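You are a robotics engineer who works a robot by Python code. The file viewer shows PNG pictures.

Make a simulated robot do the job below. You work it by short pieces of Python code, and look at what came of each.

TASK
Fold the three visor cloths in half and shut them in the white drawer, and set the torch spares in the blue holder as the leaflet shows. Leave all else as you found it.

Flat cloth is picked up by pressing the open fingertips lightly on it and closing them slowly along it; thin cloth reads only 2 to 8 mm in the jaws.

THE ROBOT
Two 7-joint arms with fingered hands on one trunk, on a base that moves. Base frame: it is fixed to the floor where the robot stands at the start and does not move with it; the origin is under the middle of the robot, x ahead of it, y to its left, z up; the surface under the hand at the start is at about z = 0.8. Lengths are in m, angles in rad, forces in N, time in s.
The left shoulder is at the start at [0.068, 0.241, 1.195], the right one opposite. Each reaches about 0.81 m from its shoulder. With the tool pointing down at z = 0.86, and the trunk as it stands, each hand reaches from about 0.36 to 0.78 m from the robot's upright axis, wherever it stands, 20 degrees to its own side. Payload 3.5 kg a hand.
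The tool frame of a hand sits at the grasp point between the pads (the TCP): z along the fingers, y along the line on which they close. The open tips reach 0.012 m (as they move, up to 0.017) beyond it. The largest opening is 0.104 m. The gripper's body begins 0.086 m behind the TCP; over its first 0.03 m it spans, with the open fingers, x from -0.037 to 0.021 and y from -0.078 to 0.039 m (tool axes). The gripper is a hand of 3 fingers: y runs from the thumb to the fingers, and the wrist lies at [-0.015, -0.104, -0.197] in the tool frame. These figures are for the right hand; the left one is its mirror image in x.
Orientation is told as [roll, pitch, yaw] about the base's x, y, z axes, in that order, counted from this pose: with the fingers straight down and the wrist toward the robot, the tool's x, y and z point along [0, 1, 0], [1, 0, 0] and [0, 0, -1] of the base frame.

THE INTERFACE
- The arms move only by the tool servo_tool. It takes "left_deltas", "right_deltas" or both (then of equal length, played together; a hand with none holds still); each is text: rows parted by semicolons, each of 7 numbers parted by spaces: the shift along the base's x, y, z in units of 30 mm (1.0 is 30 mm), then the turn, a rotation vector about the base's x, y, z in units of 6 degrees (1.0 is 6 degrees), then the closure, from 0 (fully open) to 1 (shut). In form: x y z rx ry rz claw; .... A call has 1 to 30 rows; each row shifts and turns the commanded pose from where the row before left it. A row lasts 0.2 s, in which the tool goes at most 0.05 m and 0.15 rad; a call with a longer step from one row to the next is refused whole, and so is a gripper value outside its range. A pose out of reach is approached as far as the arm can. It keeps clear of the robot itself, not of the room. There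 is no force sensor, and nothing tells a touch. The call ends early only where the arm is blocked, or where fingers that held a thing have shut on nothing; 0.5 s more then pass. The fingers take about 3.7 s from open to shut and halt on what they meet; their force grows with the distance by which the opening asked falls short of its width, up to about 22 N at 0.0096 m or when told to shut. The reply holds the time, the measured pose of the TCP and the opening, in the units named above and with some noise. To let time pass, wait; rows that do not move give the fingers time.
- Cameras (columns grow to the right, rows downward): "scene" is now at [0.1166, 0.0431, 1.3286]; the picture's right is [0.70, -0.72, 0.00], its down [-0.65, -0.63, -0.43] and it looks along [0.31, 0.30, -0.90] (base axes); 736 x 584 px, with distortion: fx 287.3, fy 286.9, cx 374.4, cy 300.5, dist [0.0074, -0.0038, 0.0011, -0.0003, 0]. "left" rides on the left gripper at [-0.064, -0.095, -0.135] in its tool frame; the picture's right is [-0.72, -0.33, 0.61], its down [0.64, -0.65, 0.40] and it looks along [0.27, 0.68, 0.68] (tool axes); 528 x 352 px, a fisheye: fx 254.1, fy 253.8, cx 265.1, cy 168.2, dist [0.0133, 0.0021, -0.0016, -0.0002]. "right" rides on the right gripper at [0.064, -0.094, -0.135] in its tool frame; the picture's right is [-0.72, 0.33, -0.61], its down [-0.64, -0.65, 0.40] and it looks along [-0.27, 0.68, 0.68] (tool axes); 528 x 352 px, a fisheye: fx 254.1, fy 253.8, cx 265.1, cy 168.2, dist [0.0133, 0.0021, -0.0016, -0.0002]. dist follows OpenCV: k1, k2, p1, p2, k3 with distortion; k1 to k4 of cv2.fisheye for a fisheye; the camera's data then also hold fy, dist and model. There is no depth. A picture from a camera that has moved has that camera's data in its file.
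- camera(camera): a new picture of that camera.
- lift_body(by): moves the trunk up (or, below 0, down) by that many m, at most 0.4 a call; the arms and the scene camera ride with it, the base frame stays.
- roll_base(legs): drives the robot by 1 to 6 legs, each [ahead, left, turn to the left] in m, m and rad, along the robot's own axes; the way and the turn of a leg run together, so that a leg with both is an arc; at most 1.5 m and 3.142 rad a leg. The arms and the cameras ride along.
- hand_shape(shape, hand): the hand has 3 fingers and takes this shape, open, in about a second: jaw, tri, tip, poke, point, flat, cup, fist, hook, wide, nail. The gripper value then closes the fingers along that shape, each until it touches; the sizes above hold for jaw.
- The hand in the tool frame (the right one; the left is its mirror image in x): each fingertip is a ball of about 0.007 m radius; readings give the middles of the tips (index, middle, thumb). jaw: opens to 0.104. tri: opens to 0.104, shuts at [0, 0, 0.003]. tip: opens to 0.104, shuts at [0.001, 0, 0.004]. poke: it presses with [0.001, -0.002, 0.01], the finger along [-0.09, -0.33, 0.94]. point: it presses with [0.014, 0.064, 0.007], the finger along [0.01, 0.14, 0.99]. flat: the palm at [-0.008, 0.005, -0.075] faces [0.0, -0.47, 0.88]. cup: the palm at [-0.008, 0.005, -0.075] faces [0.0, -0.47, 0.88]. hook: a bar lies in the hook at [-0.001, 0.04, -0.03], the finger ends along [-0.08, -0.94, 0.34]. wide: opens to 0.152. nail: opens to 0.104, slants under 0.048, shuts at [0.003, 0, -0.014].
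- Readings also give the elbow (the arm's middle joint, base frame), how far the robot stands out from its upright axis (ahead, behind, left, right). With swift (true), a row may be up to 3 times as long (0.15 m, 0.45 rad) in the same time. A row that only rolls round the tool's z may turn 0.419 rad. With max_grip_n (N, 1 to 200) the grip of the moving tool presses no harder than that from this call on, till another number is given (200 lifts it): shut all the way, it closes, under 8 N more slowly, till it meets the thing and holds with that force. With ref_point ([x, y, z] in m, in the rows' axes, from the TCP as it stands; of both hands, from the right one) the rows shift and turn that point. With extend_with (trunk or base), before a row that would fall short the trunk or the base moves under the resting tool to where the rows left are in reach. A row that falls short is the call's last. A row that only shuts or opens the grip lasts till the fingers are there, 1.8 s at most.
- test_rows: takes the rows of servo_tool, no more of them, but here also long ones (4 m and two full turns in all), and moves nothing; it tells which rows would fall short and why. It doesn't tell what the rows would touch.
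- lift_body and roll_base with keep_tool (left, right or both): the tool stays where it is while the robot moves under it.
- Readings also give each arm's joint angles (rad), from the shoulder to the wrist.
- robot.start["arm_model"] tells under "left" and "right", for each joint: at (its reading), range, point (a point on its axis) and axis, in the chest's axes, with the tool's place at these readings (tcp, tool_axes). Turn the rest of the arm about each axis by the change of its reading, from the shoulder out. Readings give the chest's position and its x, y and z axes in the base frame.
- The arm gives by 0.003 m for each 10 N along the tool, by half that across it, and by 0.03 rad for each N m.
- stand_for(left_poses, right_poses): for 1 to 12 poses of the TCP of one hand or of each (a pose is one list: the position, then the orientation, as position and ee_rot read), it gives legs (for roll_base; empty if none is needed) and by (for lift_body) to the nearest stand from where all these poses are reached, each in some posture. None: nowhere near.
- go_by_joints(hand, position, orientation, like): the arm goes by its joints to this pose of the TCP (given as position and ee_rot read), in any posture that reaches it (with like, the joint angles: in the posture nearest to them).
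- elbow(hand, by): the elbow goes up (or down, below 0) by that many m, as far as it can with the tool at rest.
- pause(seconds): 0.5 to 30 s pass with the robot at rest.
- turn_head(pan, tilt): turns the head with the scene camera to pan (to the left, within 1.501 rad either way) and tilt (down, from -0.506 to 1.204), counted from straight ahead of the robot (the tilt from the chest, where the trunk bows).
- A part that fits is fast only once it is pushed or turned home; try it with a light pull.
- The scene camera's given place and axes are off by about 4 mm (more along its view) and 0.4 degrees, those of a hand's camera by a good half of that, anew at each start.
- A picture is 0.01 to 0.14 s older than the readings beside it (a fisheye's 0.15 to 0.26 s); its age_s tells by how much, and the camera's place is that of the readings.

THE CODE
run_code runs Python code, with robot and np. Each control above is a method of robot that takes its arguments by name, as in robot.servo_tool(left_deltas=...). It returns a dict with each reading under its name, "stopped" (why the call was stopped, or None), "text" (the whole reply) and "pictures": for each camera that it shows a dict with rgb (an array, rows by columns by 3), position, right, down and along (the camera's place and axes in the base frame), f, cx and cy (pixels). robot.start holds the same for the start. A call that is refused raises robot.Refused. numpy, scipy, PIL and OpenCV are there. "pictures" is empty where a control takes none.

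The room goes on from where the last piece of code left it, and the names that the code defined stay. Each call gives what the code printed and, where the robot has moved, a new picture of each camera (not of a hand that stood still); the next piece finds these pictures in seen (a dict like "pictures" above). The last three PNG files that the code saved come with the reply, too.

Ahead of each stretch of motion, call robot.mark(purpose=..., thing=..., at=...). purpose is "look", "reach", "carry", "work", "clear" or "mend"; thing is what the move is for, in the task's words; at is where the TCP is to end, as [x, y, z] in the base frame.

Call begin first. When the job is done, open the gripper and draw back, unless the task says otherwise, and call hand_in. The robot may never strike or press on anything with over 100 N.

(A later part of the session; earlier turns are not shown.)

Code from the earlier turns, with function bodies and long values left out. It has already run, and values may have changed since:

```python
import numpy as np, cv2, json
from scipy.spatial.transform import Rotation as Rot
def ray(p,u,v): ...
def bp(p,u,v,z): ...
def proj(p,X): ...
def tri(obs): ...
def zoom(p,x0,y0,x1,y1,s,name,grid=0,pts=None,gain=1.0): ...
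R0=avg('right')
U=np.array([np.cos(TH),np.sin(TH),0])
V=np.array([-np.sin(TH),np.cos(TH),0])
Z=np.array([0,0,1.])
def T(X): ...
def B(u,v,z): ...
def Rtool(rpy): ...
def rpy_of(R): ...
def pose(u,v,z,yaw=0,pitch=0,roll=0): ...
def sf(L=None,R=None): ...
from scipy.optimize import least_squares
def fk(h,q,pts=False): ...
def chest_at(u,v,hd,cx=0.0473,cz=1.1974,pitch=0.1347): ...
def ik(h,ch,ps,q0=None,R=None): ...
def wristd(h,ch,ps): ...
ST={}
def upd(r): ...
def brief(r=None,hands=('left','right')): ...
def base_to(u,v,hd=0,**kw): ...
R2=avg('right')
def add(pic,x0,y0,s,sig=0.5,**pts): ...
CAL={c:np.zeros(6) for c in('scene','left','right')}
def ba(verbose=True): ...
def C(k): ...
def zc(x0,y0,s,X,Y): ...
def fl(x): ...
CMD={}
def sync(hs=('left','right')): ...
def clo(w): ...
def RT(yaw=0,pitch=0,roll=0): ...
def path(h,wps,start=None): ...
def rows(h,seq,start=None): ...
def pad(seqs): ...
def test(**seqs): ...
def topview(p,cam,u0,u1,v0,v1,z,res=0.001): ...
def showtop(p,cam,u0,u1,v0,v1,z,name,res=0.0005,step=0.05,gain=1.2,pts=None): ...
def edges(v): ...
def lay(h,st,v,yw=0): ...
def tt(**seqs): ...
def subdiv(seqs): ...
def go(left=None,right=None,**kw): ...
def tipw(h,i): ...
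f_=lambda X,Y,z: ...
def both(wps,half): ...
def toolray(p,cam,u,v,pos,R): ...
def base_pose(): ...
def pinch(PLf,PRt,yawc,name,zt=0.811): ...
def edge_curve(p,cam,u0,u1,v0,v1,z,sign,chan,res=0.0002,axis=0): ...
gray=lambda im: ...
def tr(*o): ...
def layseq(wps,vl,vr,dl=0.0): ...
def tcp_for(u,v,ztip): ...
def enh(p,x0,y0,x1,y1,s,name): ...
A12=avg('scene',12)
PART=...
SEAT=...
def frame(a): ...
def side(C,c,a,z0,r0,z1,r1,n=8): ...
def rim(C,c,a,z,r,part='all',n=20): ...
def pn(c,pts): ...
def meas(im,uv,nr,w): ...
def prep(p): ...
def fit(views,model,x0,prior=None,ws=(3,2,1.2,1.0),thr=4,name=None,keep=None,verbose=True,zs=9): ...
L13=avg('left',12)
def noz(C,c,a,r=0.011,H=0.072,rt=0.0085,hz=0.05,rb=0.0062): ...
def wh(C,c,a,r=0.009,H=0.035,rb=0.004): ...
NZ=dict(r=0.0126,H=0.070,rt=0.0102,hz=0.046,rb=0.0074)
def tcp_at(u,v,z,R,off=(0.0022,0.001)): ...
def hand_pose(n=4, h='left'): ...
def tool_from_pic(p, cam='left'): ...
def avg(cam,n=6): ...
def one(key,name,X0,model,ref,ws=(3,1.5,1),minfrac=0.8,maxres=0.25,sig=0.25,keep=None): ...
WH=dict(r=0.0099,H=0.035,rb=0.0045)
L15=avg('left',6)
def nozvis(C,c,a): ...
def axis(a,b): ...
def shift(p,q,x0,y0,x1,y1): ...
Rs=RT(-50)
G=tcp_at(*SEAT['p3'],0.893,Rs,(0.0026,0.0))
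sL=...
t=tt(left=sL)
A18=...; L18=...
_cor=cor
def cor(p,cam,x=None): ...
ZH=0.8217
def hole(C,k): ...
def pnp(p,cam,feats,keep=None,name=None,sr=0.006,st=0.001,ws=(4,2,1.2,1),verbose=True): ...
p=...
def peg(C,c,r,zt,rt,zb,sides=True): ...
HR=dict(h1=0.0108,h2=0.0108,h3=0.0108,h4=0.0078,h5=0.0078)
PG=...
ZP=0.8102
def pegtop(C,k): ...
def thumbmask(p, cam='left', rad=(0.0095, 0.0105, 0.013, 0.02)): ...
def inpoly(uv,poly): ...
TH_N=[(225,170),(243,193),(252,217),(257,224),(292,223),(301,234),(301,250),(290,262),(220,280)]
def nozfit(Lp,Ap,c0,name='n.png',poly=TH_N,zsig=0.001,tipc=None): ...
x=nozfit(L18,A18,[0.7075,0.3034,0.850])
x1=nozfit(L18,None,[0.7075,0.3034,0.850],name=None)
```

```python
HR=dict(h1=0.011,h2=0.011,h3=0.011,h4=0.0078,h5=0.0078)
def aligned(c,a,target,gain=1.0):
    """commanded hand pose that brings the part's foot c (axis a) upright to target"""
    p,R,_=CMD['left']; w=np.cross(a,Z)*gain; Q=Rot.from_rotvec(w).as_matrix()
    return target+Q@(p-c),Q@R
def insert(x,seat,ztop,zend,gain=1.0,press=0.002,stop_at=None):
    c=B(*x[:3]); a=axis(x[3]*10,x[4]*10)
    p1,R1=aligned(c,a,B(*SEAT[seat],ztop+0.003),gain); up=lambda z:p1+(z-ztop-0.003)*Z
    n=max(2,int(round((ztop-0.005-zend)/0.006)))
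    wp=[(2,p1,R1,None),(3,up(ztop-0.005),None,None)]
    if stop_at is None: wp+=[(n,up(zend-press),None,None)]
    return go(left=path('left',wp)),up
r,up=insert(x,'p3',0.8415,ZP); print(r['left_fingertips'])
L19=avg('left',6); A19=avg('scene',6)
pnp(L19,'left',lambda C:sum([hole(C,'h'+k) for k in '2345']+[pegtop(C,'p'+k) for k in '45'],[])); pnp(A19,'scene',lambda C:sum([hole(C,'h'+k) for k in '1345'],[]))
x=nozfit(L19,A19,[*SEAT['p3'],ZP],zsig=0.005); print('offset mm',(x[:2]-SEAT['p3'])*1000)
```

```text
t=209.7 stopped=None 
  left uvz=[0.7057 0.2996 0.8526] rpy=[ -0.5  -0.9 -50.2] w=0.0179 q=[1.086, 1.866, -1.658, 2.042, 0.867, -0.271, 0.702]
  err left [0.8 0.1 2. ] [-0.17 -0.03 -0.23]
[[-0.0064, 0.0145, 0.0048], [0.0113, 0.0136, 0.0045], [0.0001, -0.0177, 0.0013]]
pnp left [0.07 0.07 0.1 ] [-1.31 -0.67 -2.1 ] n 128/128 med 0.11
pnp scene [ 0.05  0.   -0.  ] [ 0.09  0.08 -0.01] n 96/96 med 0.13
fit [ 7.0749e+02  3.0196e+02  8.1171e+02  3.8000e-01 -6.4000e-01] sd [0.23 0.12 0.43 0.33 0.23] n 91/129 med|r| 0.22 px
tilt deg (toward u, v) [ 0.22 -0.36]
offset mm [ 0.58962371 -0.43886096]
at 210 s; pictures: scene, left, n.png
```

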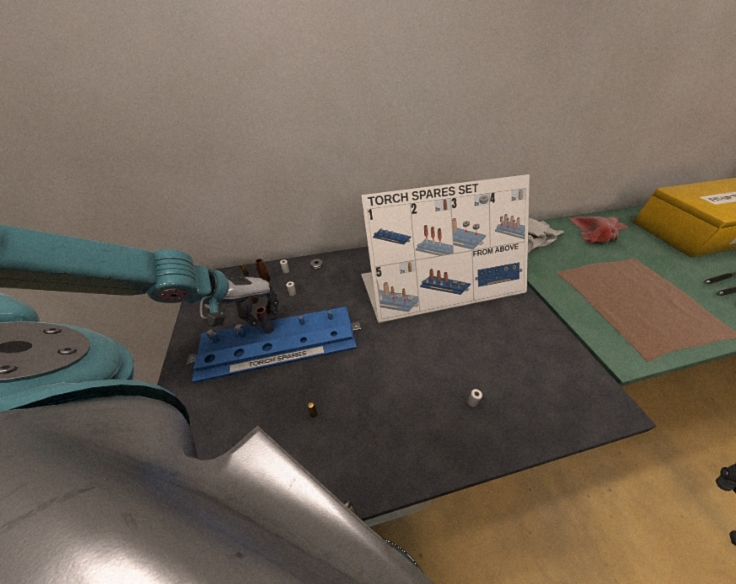

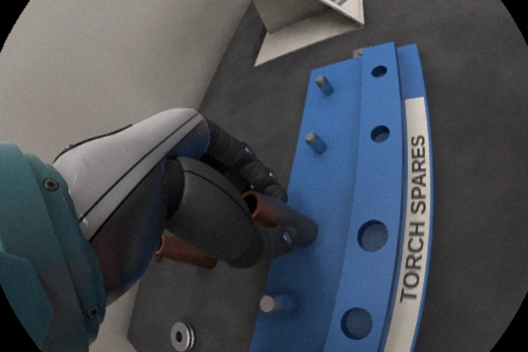

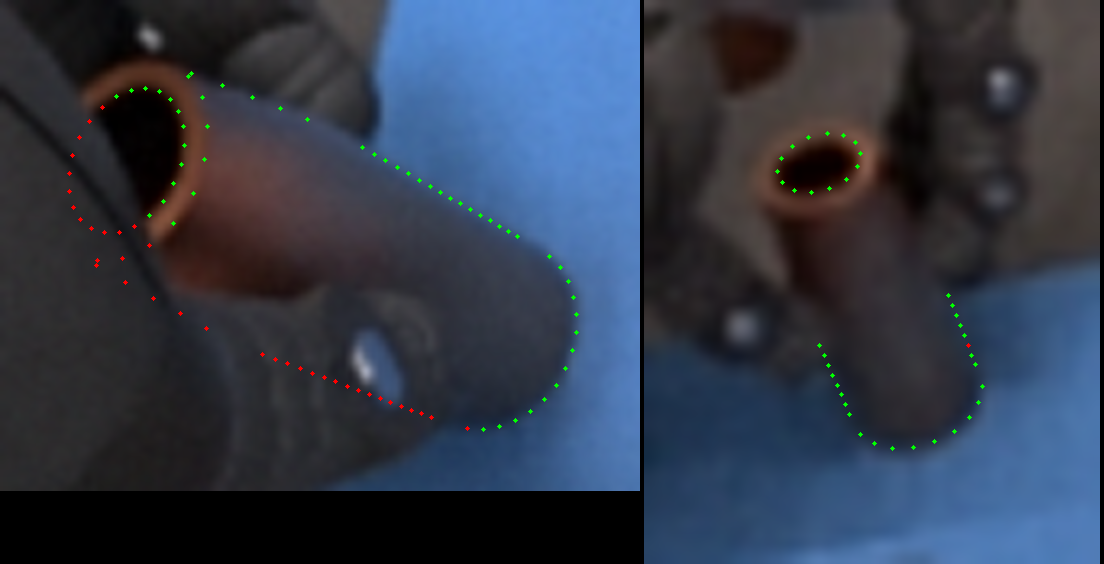

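```python
robot.mark(purpose="work", thing="torch spares: nozzle", at=list(up(ZP-0.005)))
def chk(seat='p3',hs='2345',ps='45'):
    Lp=avg('left',4); Ap=avg('scene',5)
    pnp(Lp,'left',lambda C:sum([hole(C,'h'+k) for k in hs]+[pegtop(C,'p'+k) for k in ps],[])); pnp(Ap,'scene',lambda C:sum([hole(C,'h'+k) for k in '1345'],[]),verbose=False)
    return nozfit(Lp,Ap,[*SEAT[seat],ZP+0.001],zsig=0.005,name=None),Lp
r=go(left=path('left',[(2,up(ZP-0.005),None,None)])); x,L20=chk(); print(shift(L19,L20,243,188,268,222))
r=go(left=path('left',[(3,up(ZP+0.003),None,None)])); x,L21=chk(); print(shift(L19,L21,243,188,268,222))
```

```text
t=210.3 stopped=None 
  left uvz=[0.7058 0.2992 0.8516] rpy=[ -0.3  -1.  -50.2] w=0.0184 q=[1.093, 1.862, -1.667, 2.04, 0.852, -0.271, 0.714]
  err left [ 0.9 -0.3  4. ] [-0.11 -0.27 -0.23]
pnp left [ 0.03  0.2  -0.04] [-0.36  0.78 -0.24] n 128/128 med 0.09
fit [ 7.0730e+02  3.0248e+02  8.1009e+02 -8.0000e-02 -3.9000e-01] sd [0.21 0.1  0.37 0.31 0.21] n 91/129 med|r| 0.15 px
tilt deg (toward u, v) [-0.05 -0.22]
(array([-1.16, -0.43], dtype=float32), 0.977)
t=211.1 stopped=None 
  left uvz=[0.7053 0.2996 0.8556] rpy=[ -0.3  -0.8 -50.2] w=0.0184 q=[1.073, 1.873, -1.639, 2.051, 0.885, -0.276, 0.689]
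  err left [ 0.5  0.1 -0. ] [ 0.04 -0.19 -0.23]
pnp left [0.04 0.08 0.02] [1.38 1.72 1.45] n 128/128 med 0.12
fit [ 7.0689e+02  3.0292e+02  8.1158e+02 -5.8000e-01 -4.0000e-01] sd [0.28 0.13 0.52 0.36 0.24] n 91/129 med|r| 0.27 px
tilt deg (toward u, v) [-0.33 -0.23]
(array([-0.37,  0.26], dtype=float32), 0.978)
at 211 s; pictures: scene, left
```

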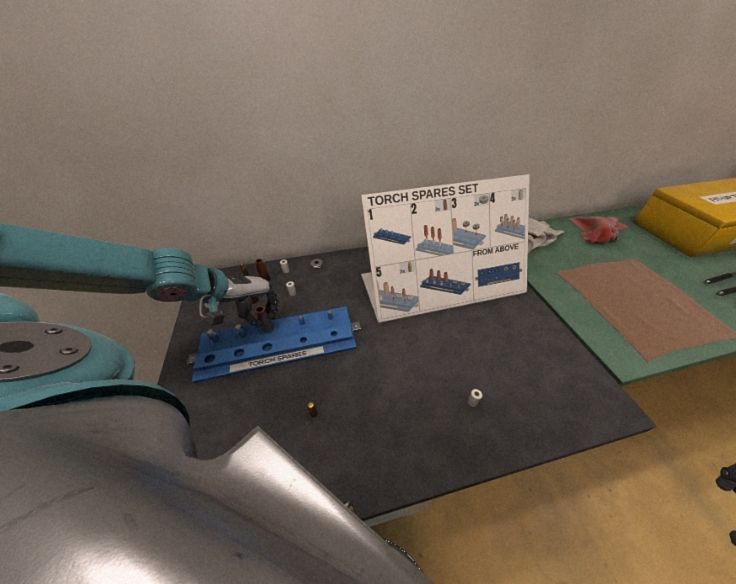

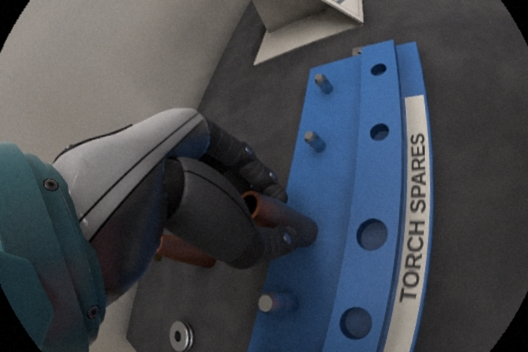

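```python
def hold(seq,n=2): return seq+[seq[-1]]*n
def release(w,name,pre=None):
    robot.mark(purpose="clear", thing=name, at=list(CMD['left'][0]+0.05*Z))
    p,R,c=CMD['left']; p=p if pre is None else pre
    seq=([(p,R,c)] if pre is not None else [])
    if pre is not None: seq=path('left',[(2,p,None,None)])
    return seq+[(p,R,clo(w))]
sL=release(0.042,"torch spares: nozzle",pre=up(ZP-0.0005))
r=go(left=sL)
PART['n1']=(0.829,0.3424); PART['n2']=(0.9058,0.3106)
Rn=RT(-35); G=tcp_at(*PART['n1'],0.843,Rn,(0.0026,0))
p=CMD['left'][0]
sL=hold(path('left',[(4,p+0.05*Z,None,clo(0.044)),(5,G+0.062*Z-0.012*U,Rn,None),(2,G+0.04*Z,None,None),(4,G,None,None)]),1)
t=tt(left=sL); print(t)
if 'every' in t:
    robot.mark(purpose="reach", thing="torch spares: nozzle", at=list(G))
    r=go(left=sL)
    L22=avg('left',5)
    TH_O=[(225,170),(243,193),(252,217),(258,232),(280,236),(308,241),(309,262),(290,275),(220,285)]
    x=fit([(L22,'left')],lambda x,C,i:nozvis(C,B(x[0],x[1],0.8002),Z),PART['n1'],keep=lambda i,uv:~inpoly(uv,TH_O),name='n.png'); print((x-PART['n1'])*1000)
```

```text
t=212.9 stopped=None 
  left uvz=[0.7052 0.2997 0.8525] rpy=[ -0.4  -0.8 -50.2] w=0.0423 q=[1.082, 1.868, -1.656, 2.046, 0.866, -0.272, 0.703]
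  err left [0.3 0.2 0.4] [-0.01 -0.08 -0.23]
every row is in reach
t=216.2 stopped=None 
  left uvz=[0.828  0.3407 0.843 ] rpy=[  0.1   0.1 -34.8] w=0.0442 q=[0.864, 1.702, -1.389, 1.574, 1.449, -0.284, 0.321]
  err left [0.5 0.4 0. ] [ 0.16 -0.01  0.19]
fit [828.86 342.35] sd [0.08 0.06] n 55/90 med|r| 0.21 px
[-0.14215325 -0.05209154]
at 216 s; pictures: scene, left, n.png
```

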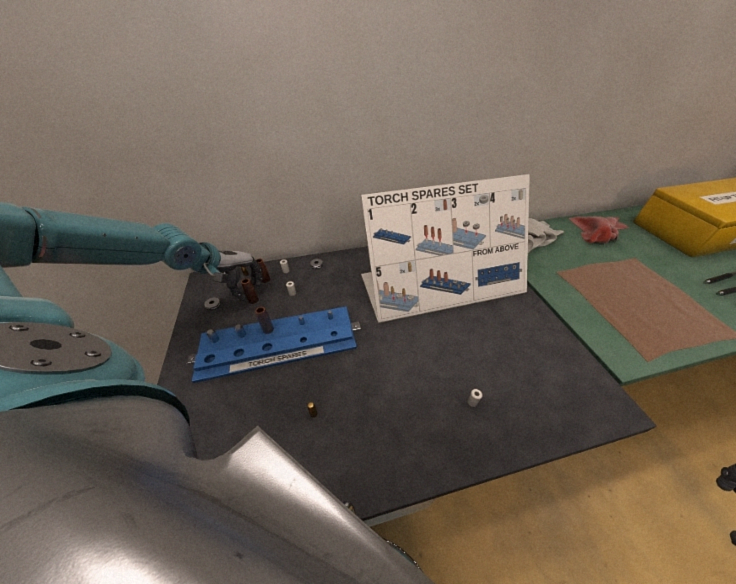

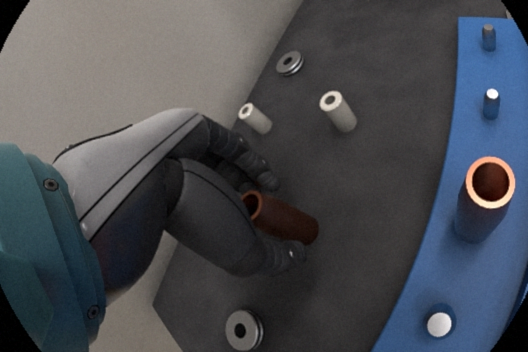

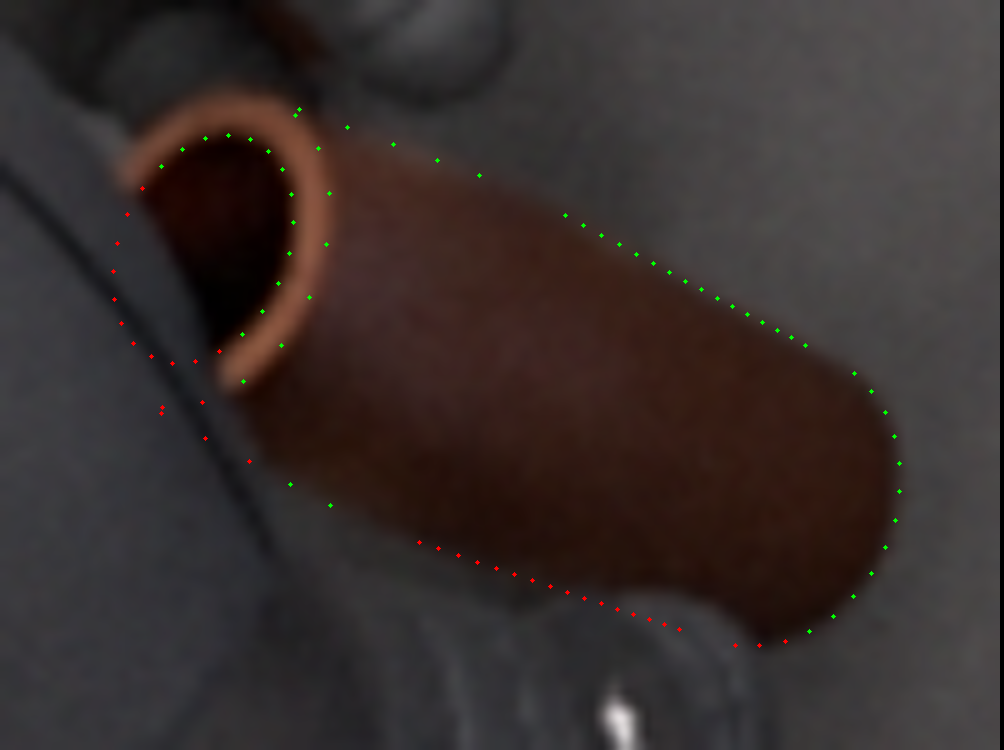

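```python
print(CMD['left'][0],T(CMD['left'][0]),CMD['left'][2])
print(PART,WH,NZ,PG,HR)
```

```text
[0.88233093 0.14848096 0.843     ] [0.8275 0.3403 0.843 ] 0.5769230769230769
{'n1': (0.829, 0.3424), 'n2': (0.9058, 0.3106), 'n3': (0.52, -0.098), 'w1': (0.831, 0.239), 'w2': (0.933, 0.252), 'w3': (0.421, -0.089), 'r1': (0.838, 0.444), 'r2': (0.934, 0.16), 't1': (0.944, 0.366), 't2': (0.479, 0.221)} {'r': 0.0099, 'H': 0.035, 'rb': 0.0045} {'r': 0.0126, 'H': 0.07, 'rt': 0.0102, 'hz': 0.046, 'rb': 0.0074} {'p1': (0.009, 0.8415, 0.006), 'p2': (0.009, 0.8415, 0.006), 'p3': (0.009, 0.8415, 0.006), 'p4': (0.006, 0.8319, 0.0039), 'p5': (0.006, 0.8319, 0.0039)} {'h1': 0.011, 'h2': 0.011, 'h3': 0.011, 'h4': 0.0078, 'h5': 0.0078}
at 216 s; pictures: none, as the robot has not moved
```

```python
zoom(L22,0,0,528,352,2.2,'l22.png',grid=50,gain=1.3)
S23=avg('scene',6)
zoom(S23,0,0,736,584,1.6,'s23.png',grid=50,gain=1.1)
```

```text
at 216 s; pictures: l22.png, s23.png
```

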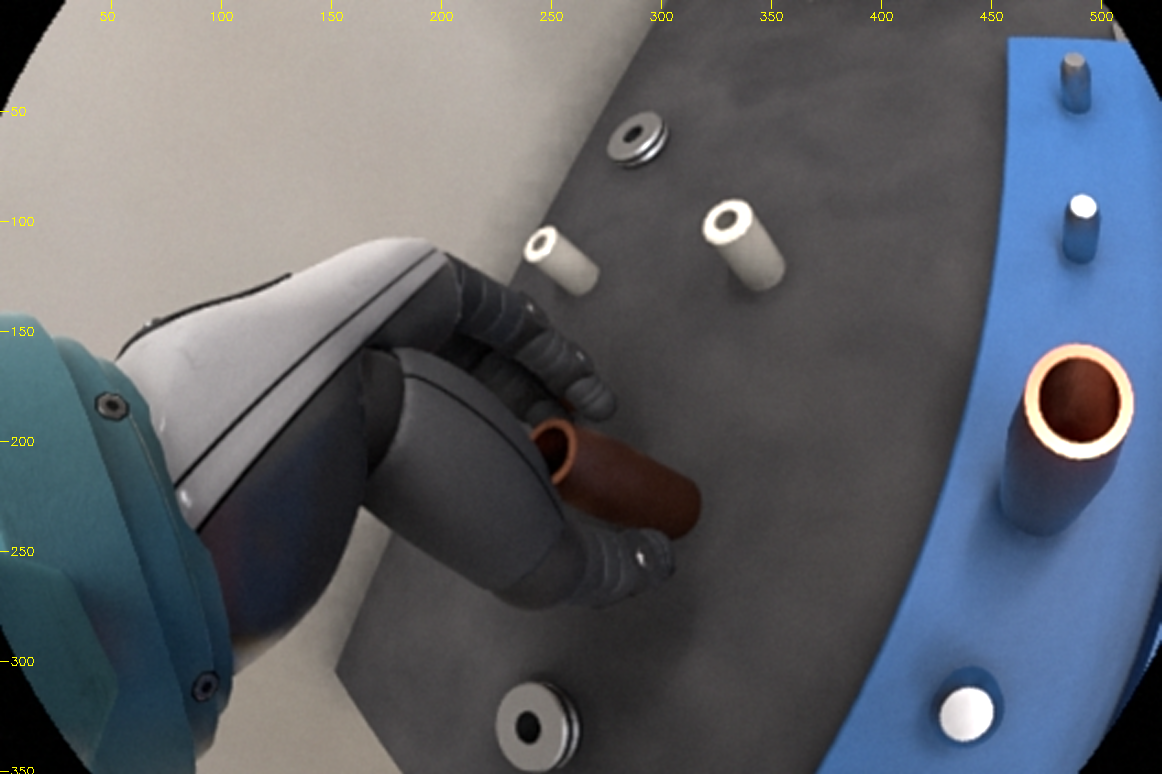

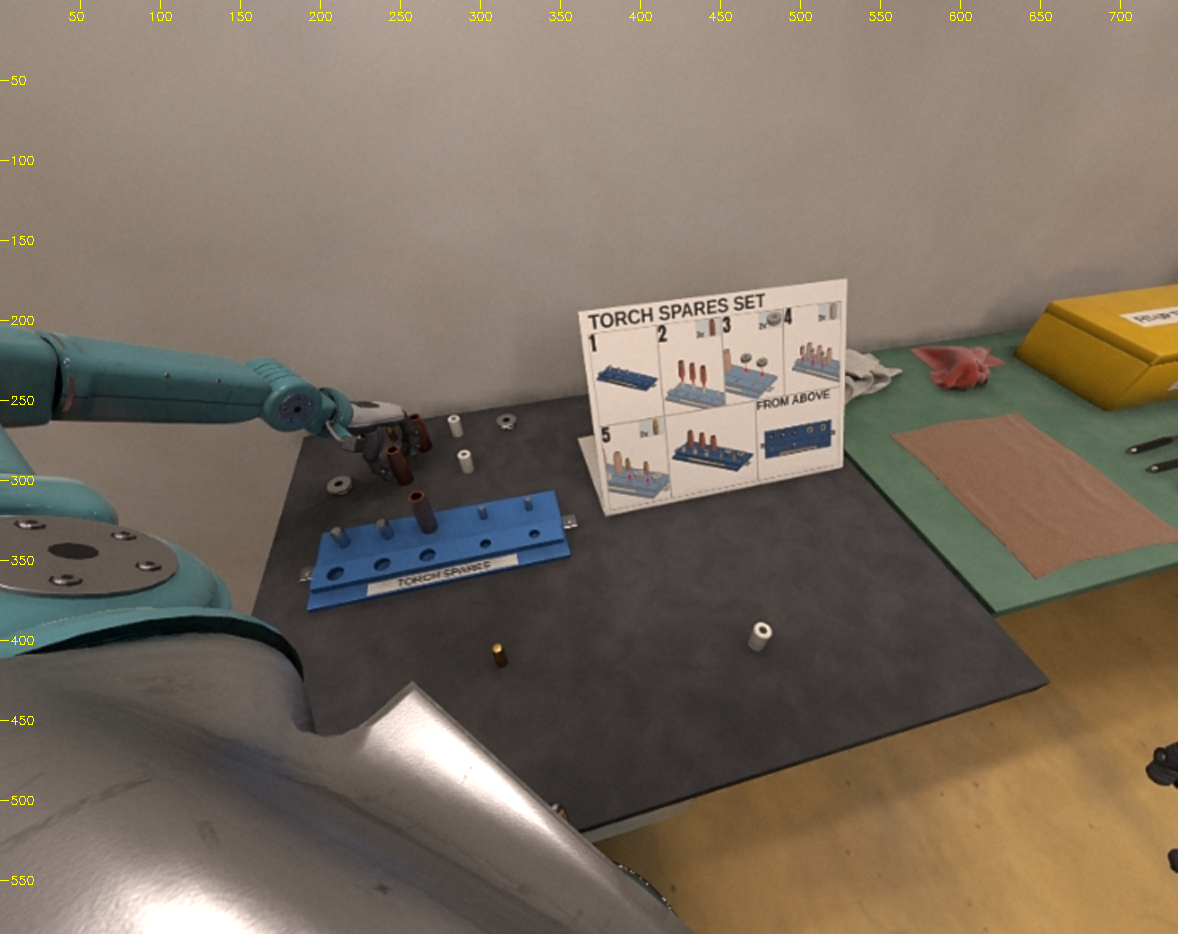

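```python
Lq=dict(L22); 
def mroll(x,C,i):
    out=[]
    for k in range(2):
        c=B(x[2*k],x[2*k+1],0.8002)
        out+=rim(C,c,Z,x[6],x[4],'all',24)+rim(C,c,Z,x[6],x[5],'all',16)+rim(C,c,Z,0,x[4],'near',8)
    return out
print(T(bp(cor(L22,'left'),np.array([[238.5,329.5],[286.5,60]]),0.812)) if False else '')
zoom(L22,215,300,275,352,14,'a.png',grid=10,gain=1.3)
zoom(L22,265,40,315,85,14,'b.png',grid=10,gain=1.3)
zoom(S23,195,250,335,320,8,'c.png',grid=10,gain=1.5)
```

```text
at 216 s; pictures: a.png, b.png, c.png
```

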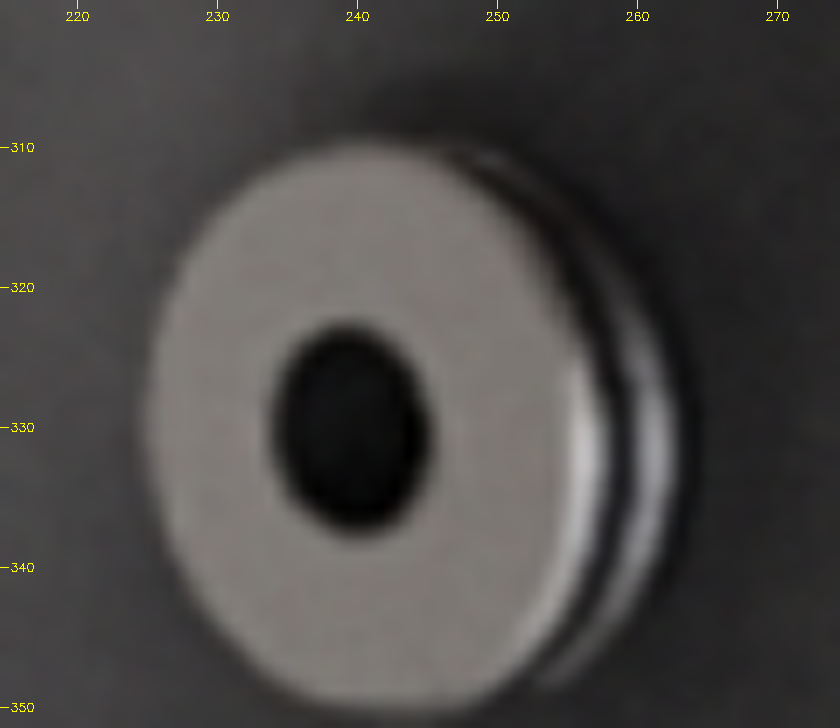

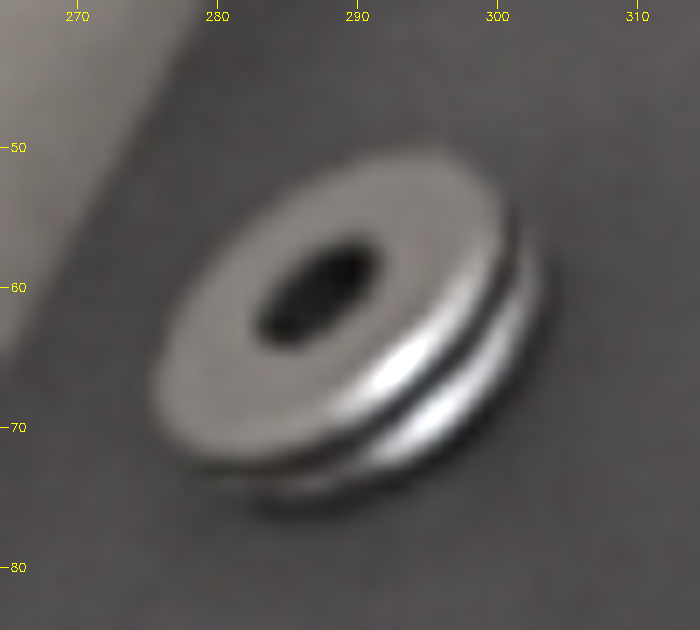

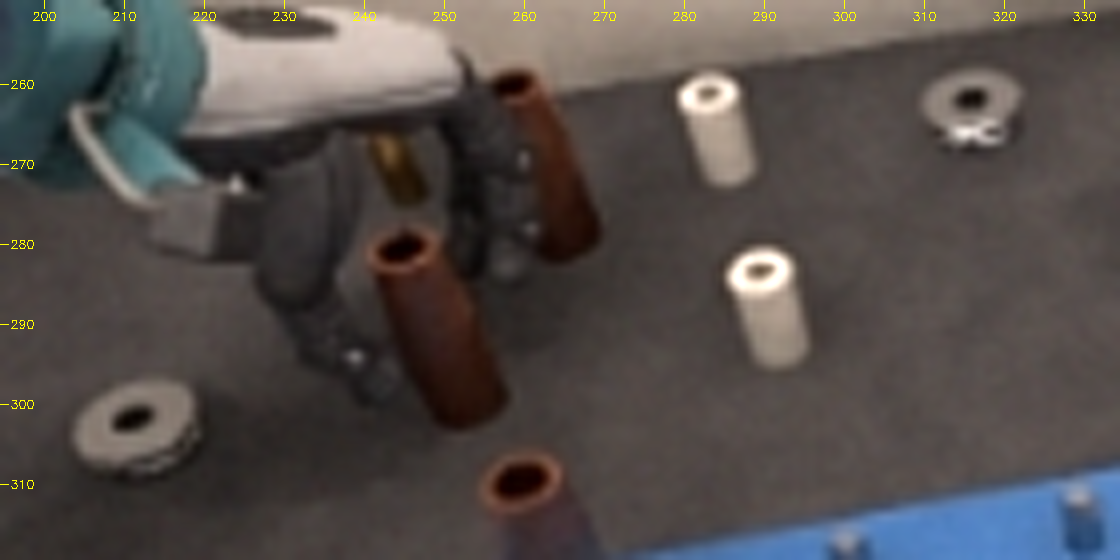

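```python
cl=cor(L22,'left'); cs=cor(S23,'scene')
for nm,a,b in(('r1',(239.5,330.1),(211.0,301.7)),('r2',(287.3,60.4),(315.7,261.8))):
    X,e=tri([(cl,*a),(cs,*b)]); print(nm,T(X),e, T(bp(cl,*a,0.812)),T(bp(cs,*b,0.812)))
def mroll(x,C,i):
    out=[]
    for k in range(2):
        c=B(x[2*k],x[2*k+1],0.8002)
        out+=rim(C,c,Z,x[6],x[4],'far',24)+rim(C,c,Z,x[6],x[5],'all',16)
    return out
X1=T(bp(cl,239.5,330.1,0.812));X2=T(bp(cl,287.3,60.4,0.812))
x=fit([(L22,'left'),(S23,'scene')],mroll,[X1[0],X1[1],X2[0],X2[1],0.017,0.006,0.012],name='a.png')
```

```text
r1 [0.8381 0.4453 0.8113] [array([-0.7,  0.4]), array([0.3, 0.1])] [0.8371 0.4441 0.812 ] [0.8379 0.4457 0.812 ]
r2 [0.9335 0.1615 0.8127] [array([-0.2, -0.1]), array([0. , 0.1])] [0.9339 0.161  0.812 ] [0.9349 0.1614 0.812 ]
fit [837.33 444.63 934.63 160.8   17.67   6.45  11.32] sd [0.27 0.22 0.44 0.33 0.13 0.08 0.33] n 114/116 med|r| 0.11 px
at 216 s; pictures: a.png
```

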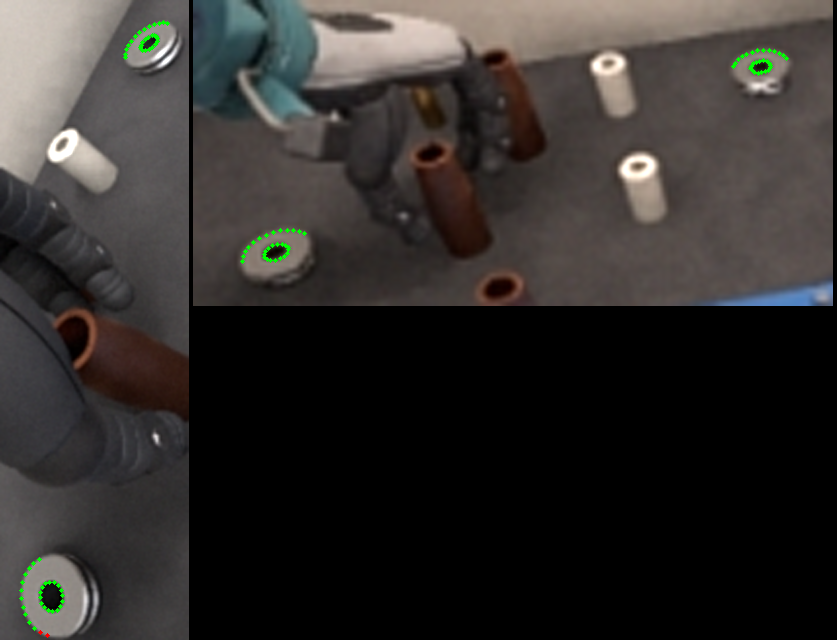

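```python
PART['r1']=(0.8373,0.4446); PART['r2']=(0.9344,0.1608); RL={'r':0.0176,'rb':0.0065,'H':0.012}
PART.update({'w1':(0.8295,0.2404),'w2':(0.9308,0.2527),'w3':(0.4214,-0.0885)})
p0,R0,_=CMD['left']
R=RT(-35); hov=tcp_at(*SEAT['p2'],0.894,R,(0.0026,0))
seq=path('left',[(3,p0+0.028*Z,None,1.0),(3,p0+0.055*Z+(hov-p0)*[0.25,0.25,0],None,1.0),(5,hov,R,1.0)],start=(p0,R0,1.0))
print(tt(left=[(p0,R0,1.0)]+seq+[(hov-0.04*Z,R,1.0)]))
```

```text
every row is in reach
at 216 s; pictures: scene
```

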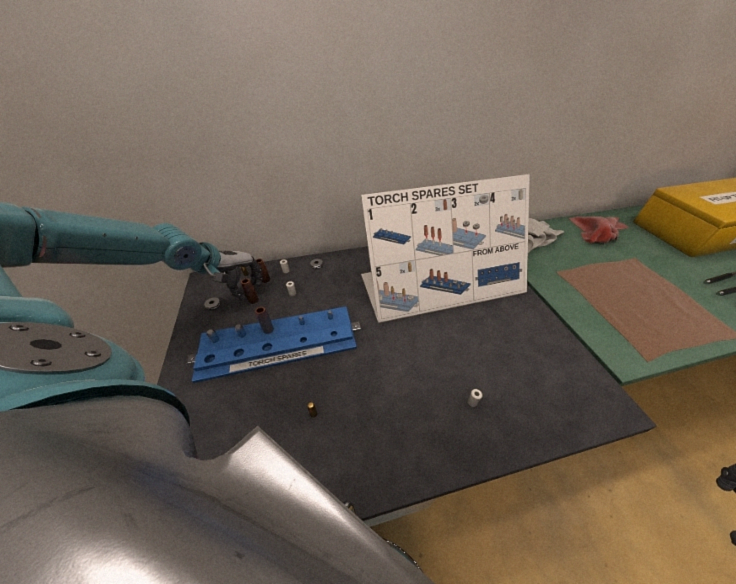

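```python
robot.mark(purpose="reach", thing="gas nozzle (torch spare)", at=list(p0))
r=go(left=[(p0,R0,1.0)],max_grip_n=15); print(r['left_width'])
if 0.019<r['left_width']<0.028:
    robot.mark(purpose="carry", thing="gas nozzle (torch spare)", at=list(hov-0.041*Z))
    r=go(left=hold(seq,2)); brief(r,('left',))
    L23=avg('left',6); S24=avg('scene',6)
    x=nozfit(L23,S24,[*SEAT['p2'],0.8512],name='a.png')
    zoom(L23,0,0,528,352,2.0,'b.png',grid=50,gain=1.3)
```

```text
t=218.1 stopped=None 
  left uvz=[0.8278 0.3407 0.843 ] rpy=[  0.1   0.  -34.8] w=0.0168 q=[0.864, 1.702, -1.389, 1.574, 1.449, -0.284, 0.321]
  err left [0.3 0.4 0. ] [ 0.08 -0.08  0.19]
0.0168
at 218 s; pictures: scene, left
```

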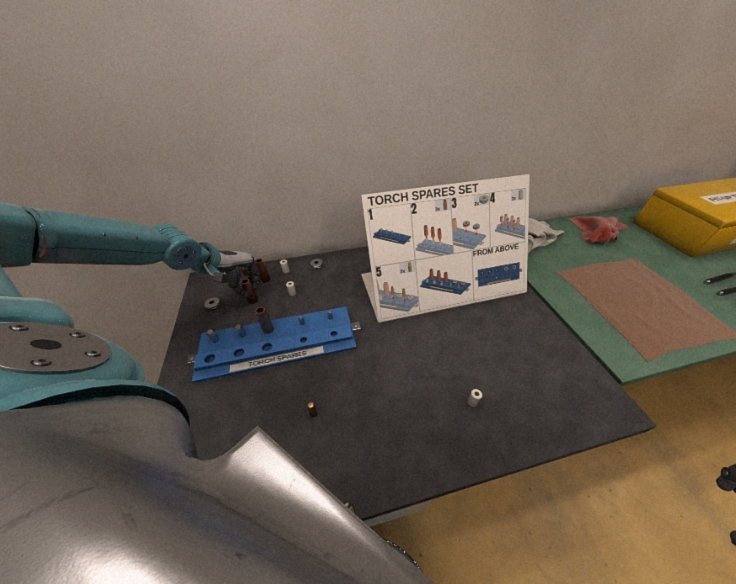

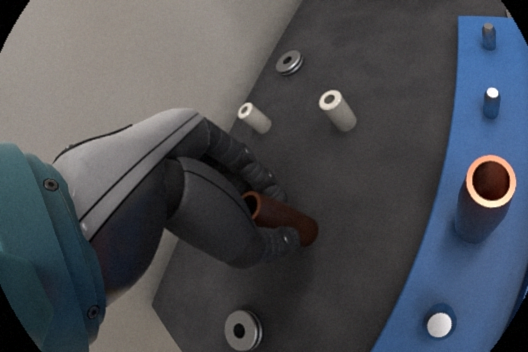

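```python
L23=avg('left',6); S24=avg('scene',6)
x=nozfit(L23,S24,[0.829,0.3424,0.8002],name='a.png')
print(ST['left_fingertips'])
zoom(L23,200,130,350,280,6,'b.png',grid=20,gain=1.8)
```

```text
fit [ 8.2812e+02  3.4337e+02  8.0156e+02 -1.3000e-01 -3.1000e-01] sd [0.33 0.09 0.6  0.42 0.21] n 92/129 med|r| 0.20 px
tilt deg (toward u, v) [-0.08 -0.18]
[[-0.0067, 0.0138, 0.0039], [0.0109, 0.0138, 0.0045], [-0.0009, -0.0183, 0.0032]]
at 218 s; pictures: a.png, b.png
```

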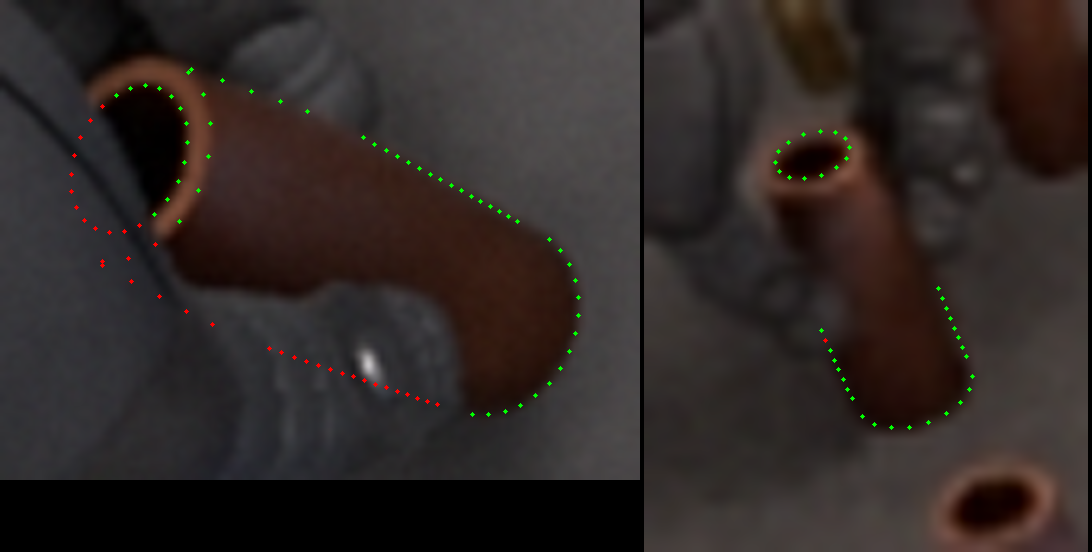

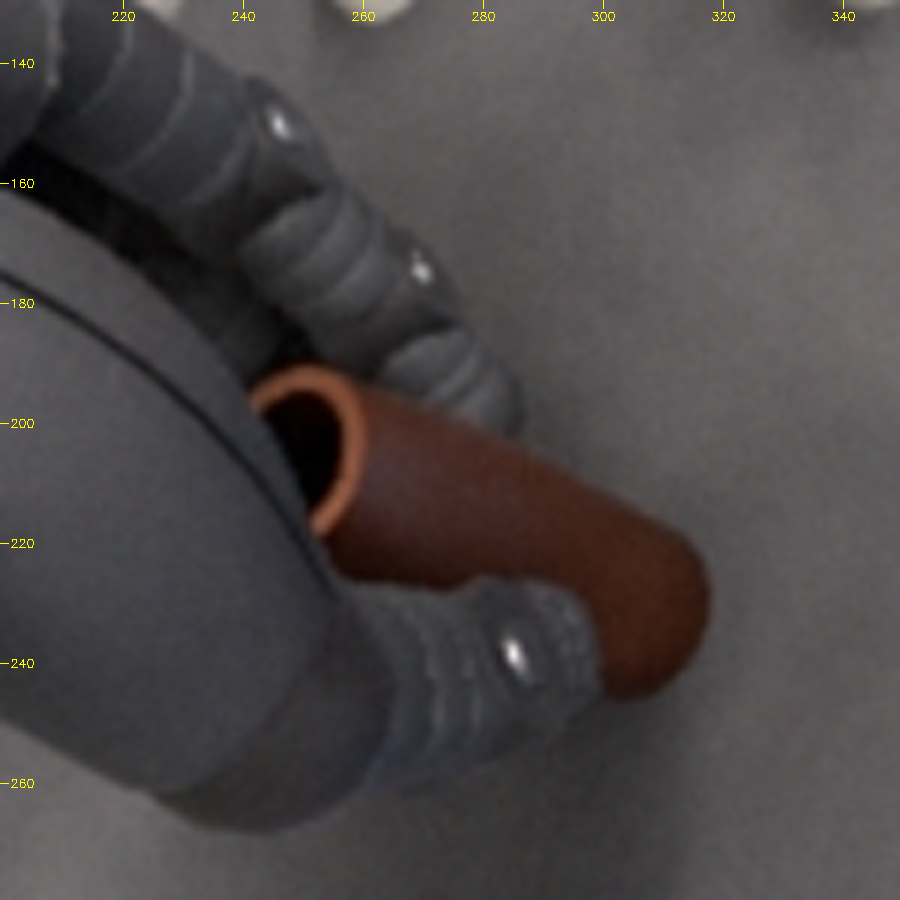

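```python
offb=B(*x[:3])-np.array(ST['left_position']); 
hov=B(*SEAT['p2'],0.851)-offb; hov[2]=0.8935
seq=path('left',[(3,p0+0.028*Z,None,1.0),(3,p0+0.053*Z+(hov-p0)*[0.25,0.25,0],None,1.0),(5,hov,R0,1.0)])
robot.mark(purpose="carry", thing="gas nozzle (torch spare)", at=list(hov-0.041*Z))
r=go(left=hold(seq,2))
L24=avg('left',6); S25=avg('scene',6)
x=nozfit(L24,S25,[*SEAT['p2'],0.851],name='a.png')
zoom(L24,0,0,528,352,2.0,'b.png',grid=50,gain=1.3,pts=proj(cor(L24,'left'),np.array([B(*SEAT[k],ZH) for k in HR]+[B(*SEAT[k],PG[k][1]) for k in PG])))
```

```text
t=220.9 stopped=None 
  left uvz=[0.7079 0.3601 0.894 ] rpy=[  0.1   0.  -34.8] w=0.0168 q=[1.107, 2.077, -1.637, 2.149, 0.853, -0.372, 0.888]
  err left [0.8 0.4 0.5] [ 0.08 -0.08  0.19]
fit [ 7.0780e+02  3.6246e+02  8.5290e+02 -1.0600e+00  7.9000e-01] sd [0.29 0.11 0.51 0.39 0.2 ] n 83/129 med|r| 0.17 px
tilt deg (toward u, v) [-0.61  0.45]
at 221 s; pictures: scene, left, a.png, b.png
```

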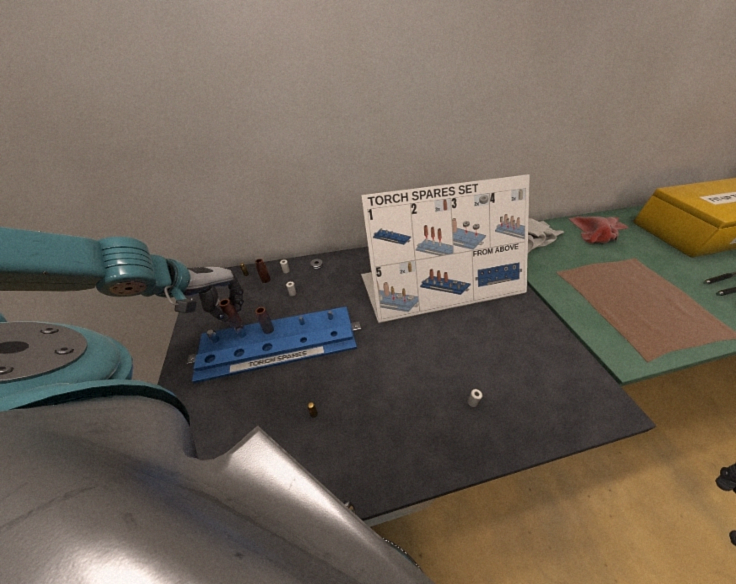

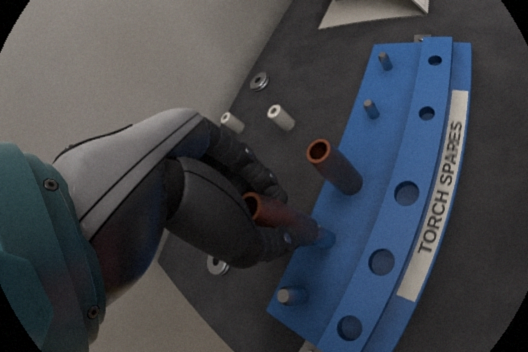

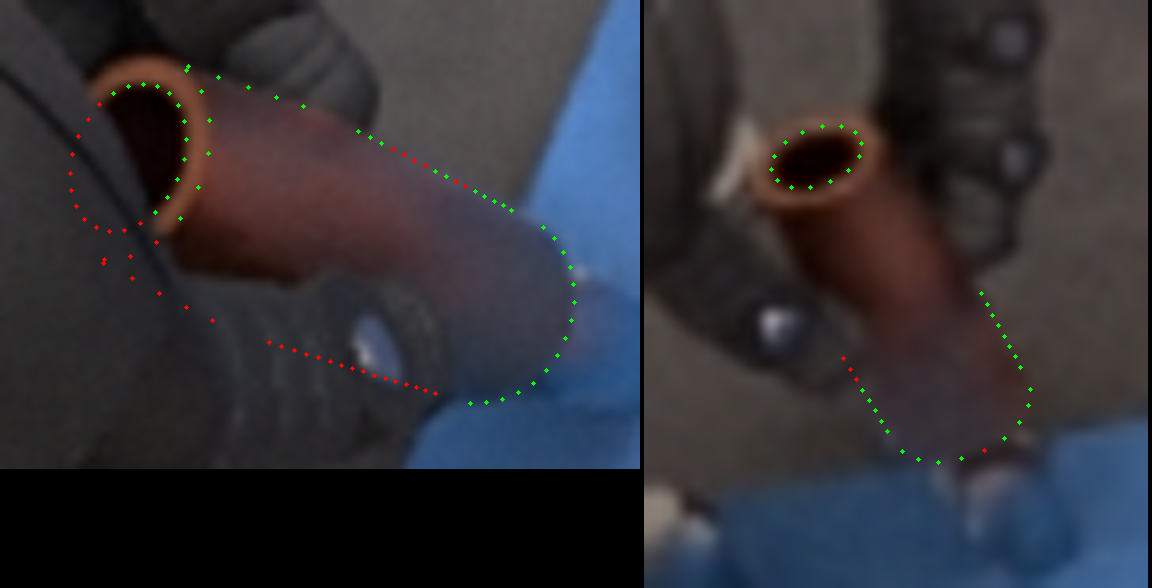

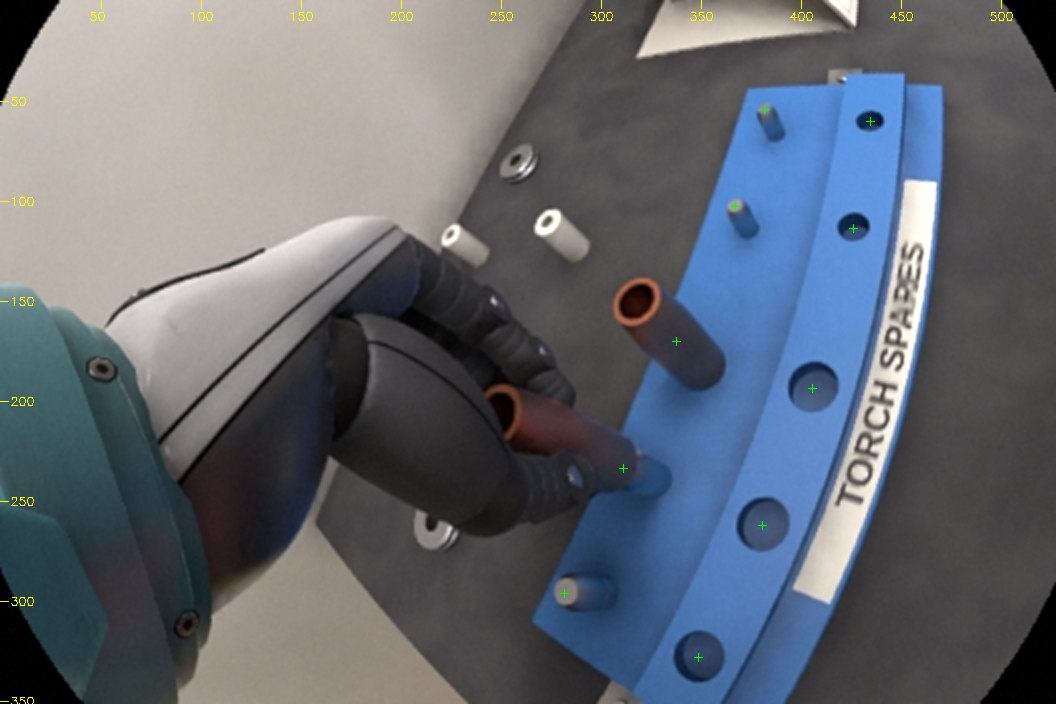

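```python
def feats_all(pegs,holes): return lambda C:sum([hole(C,k) for k in holes],[])+sum([pegtop(C,k) for k in pegs],[])
pnp(L24,'left',feats_all(['p1','p4','p5'],['h1','h2','h3','h4','h5']))
pnp(S25,'scene',feats_all(['p1','p4','p5'],['h1','h2','h3','h4','h5']))
x=nozfit(L24,S25,[*SEAT['p2'],0.8512],name='a.png',zsig=0.0003)
print((x[:2]-SEAT['p2'])*1000)
```

```text
pnp left [ 0.07 -0.11  0.06] [ 0.12  0.64 -0.42] n 168/168 med 0.08
pnp scene [0.   0.   0.08] [ 0.2  -0.02  0.06] n 164/168 med 0.16
fit [ 7.0872e+02  3.6294e+02  8.5136e+02 -2.5000e-01  7.3000e-01] sd [0.21 0.13 0.3  0.3  0.23] n 81/129 med|r| 0.21 px
tilt deg (toward u, v) [-0.14  0.42]
[1.26094428 0.54015901]
at 221 s; pictures: a.png
```

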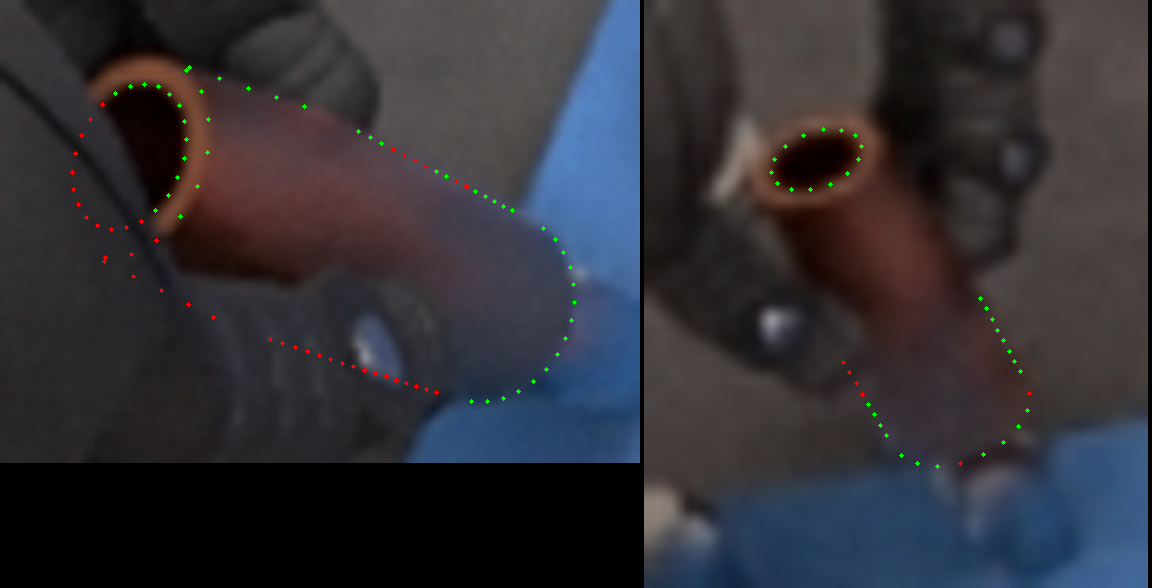

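```python
xx=x.copy(); xx[0]-=0.0005; xx[1]-=0.0003
robot.mark(purpose="carry", thing="gas nozzle (torch spare)", at=list(CMD['left'][0]-0.042*Z))
r,up=insert(xx,'p2',PG['p2'][1],ZP,gain=0.5,press=0.002)
r=go(left=hold([CMD['left']],0))
L25=avg('left',4); S26=avg('scene',4)
x=nozfit(L25,S26,[*SEAT['p2'],ZP],name='a.png',zsig=0.002)
zoom(L25,0,0,528,352,2.0,'b.png',grid=50,gain=1.3)
```

```text
t=223.1 stopped=None 
  left uvz=[0.7072 0.3596 0.8524] rpy=[  0.1  -0.1 -34.8] w=0.0170 q=[1.258, 1.995, -1.854, 2.084, 0.634, -0.363, 1.03]
  err left [0.8 0.3 2.1] [-0.23 -0.18  0.19]
t=223.3 stopped=None 
  left uvz=[0.7072 0.3596 0.8523] rpy=[  0.1   0.  -34.8] w=0.0170 q=[1.257, 1.995, -1.852, 2.084, 0.635, -0.363, 1.028]
  err left [0.8 0.3 2. ] [-0.14 -0.11  0.19]
fit [ 7.0687e+02  3.6250e+02  8.1204e+02 -4.9000e-01 -5.7000e-01] sd [0.29 0.09 0.53 0.39 0.2 ] n 89/129 med|r| 0.18 px
tilt deg (toward u, v) [-0.28 -0.33]
at 223 s; pictures: scene, left, a.png, b.png
```

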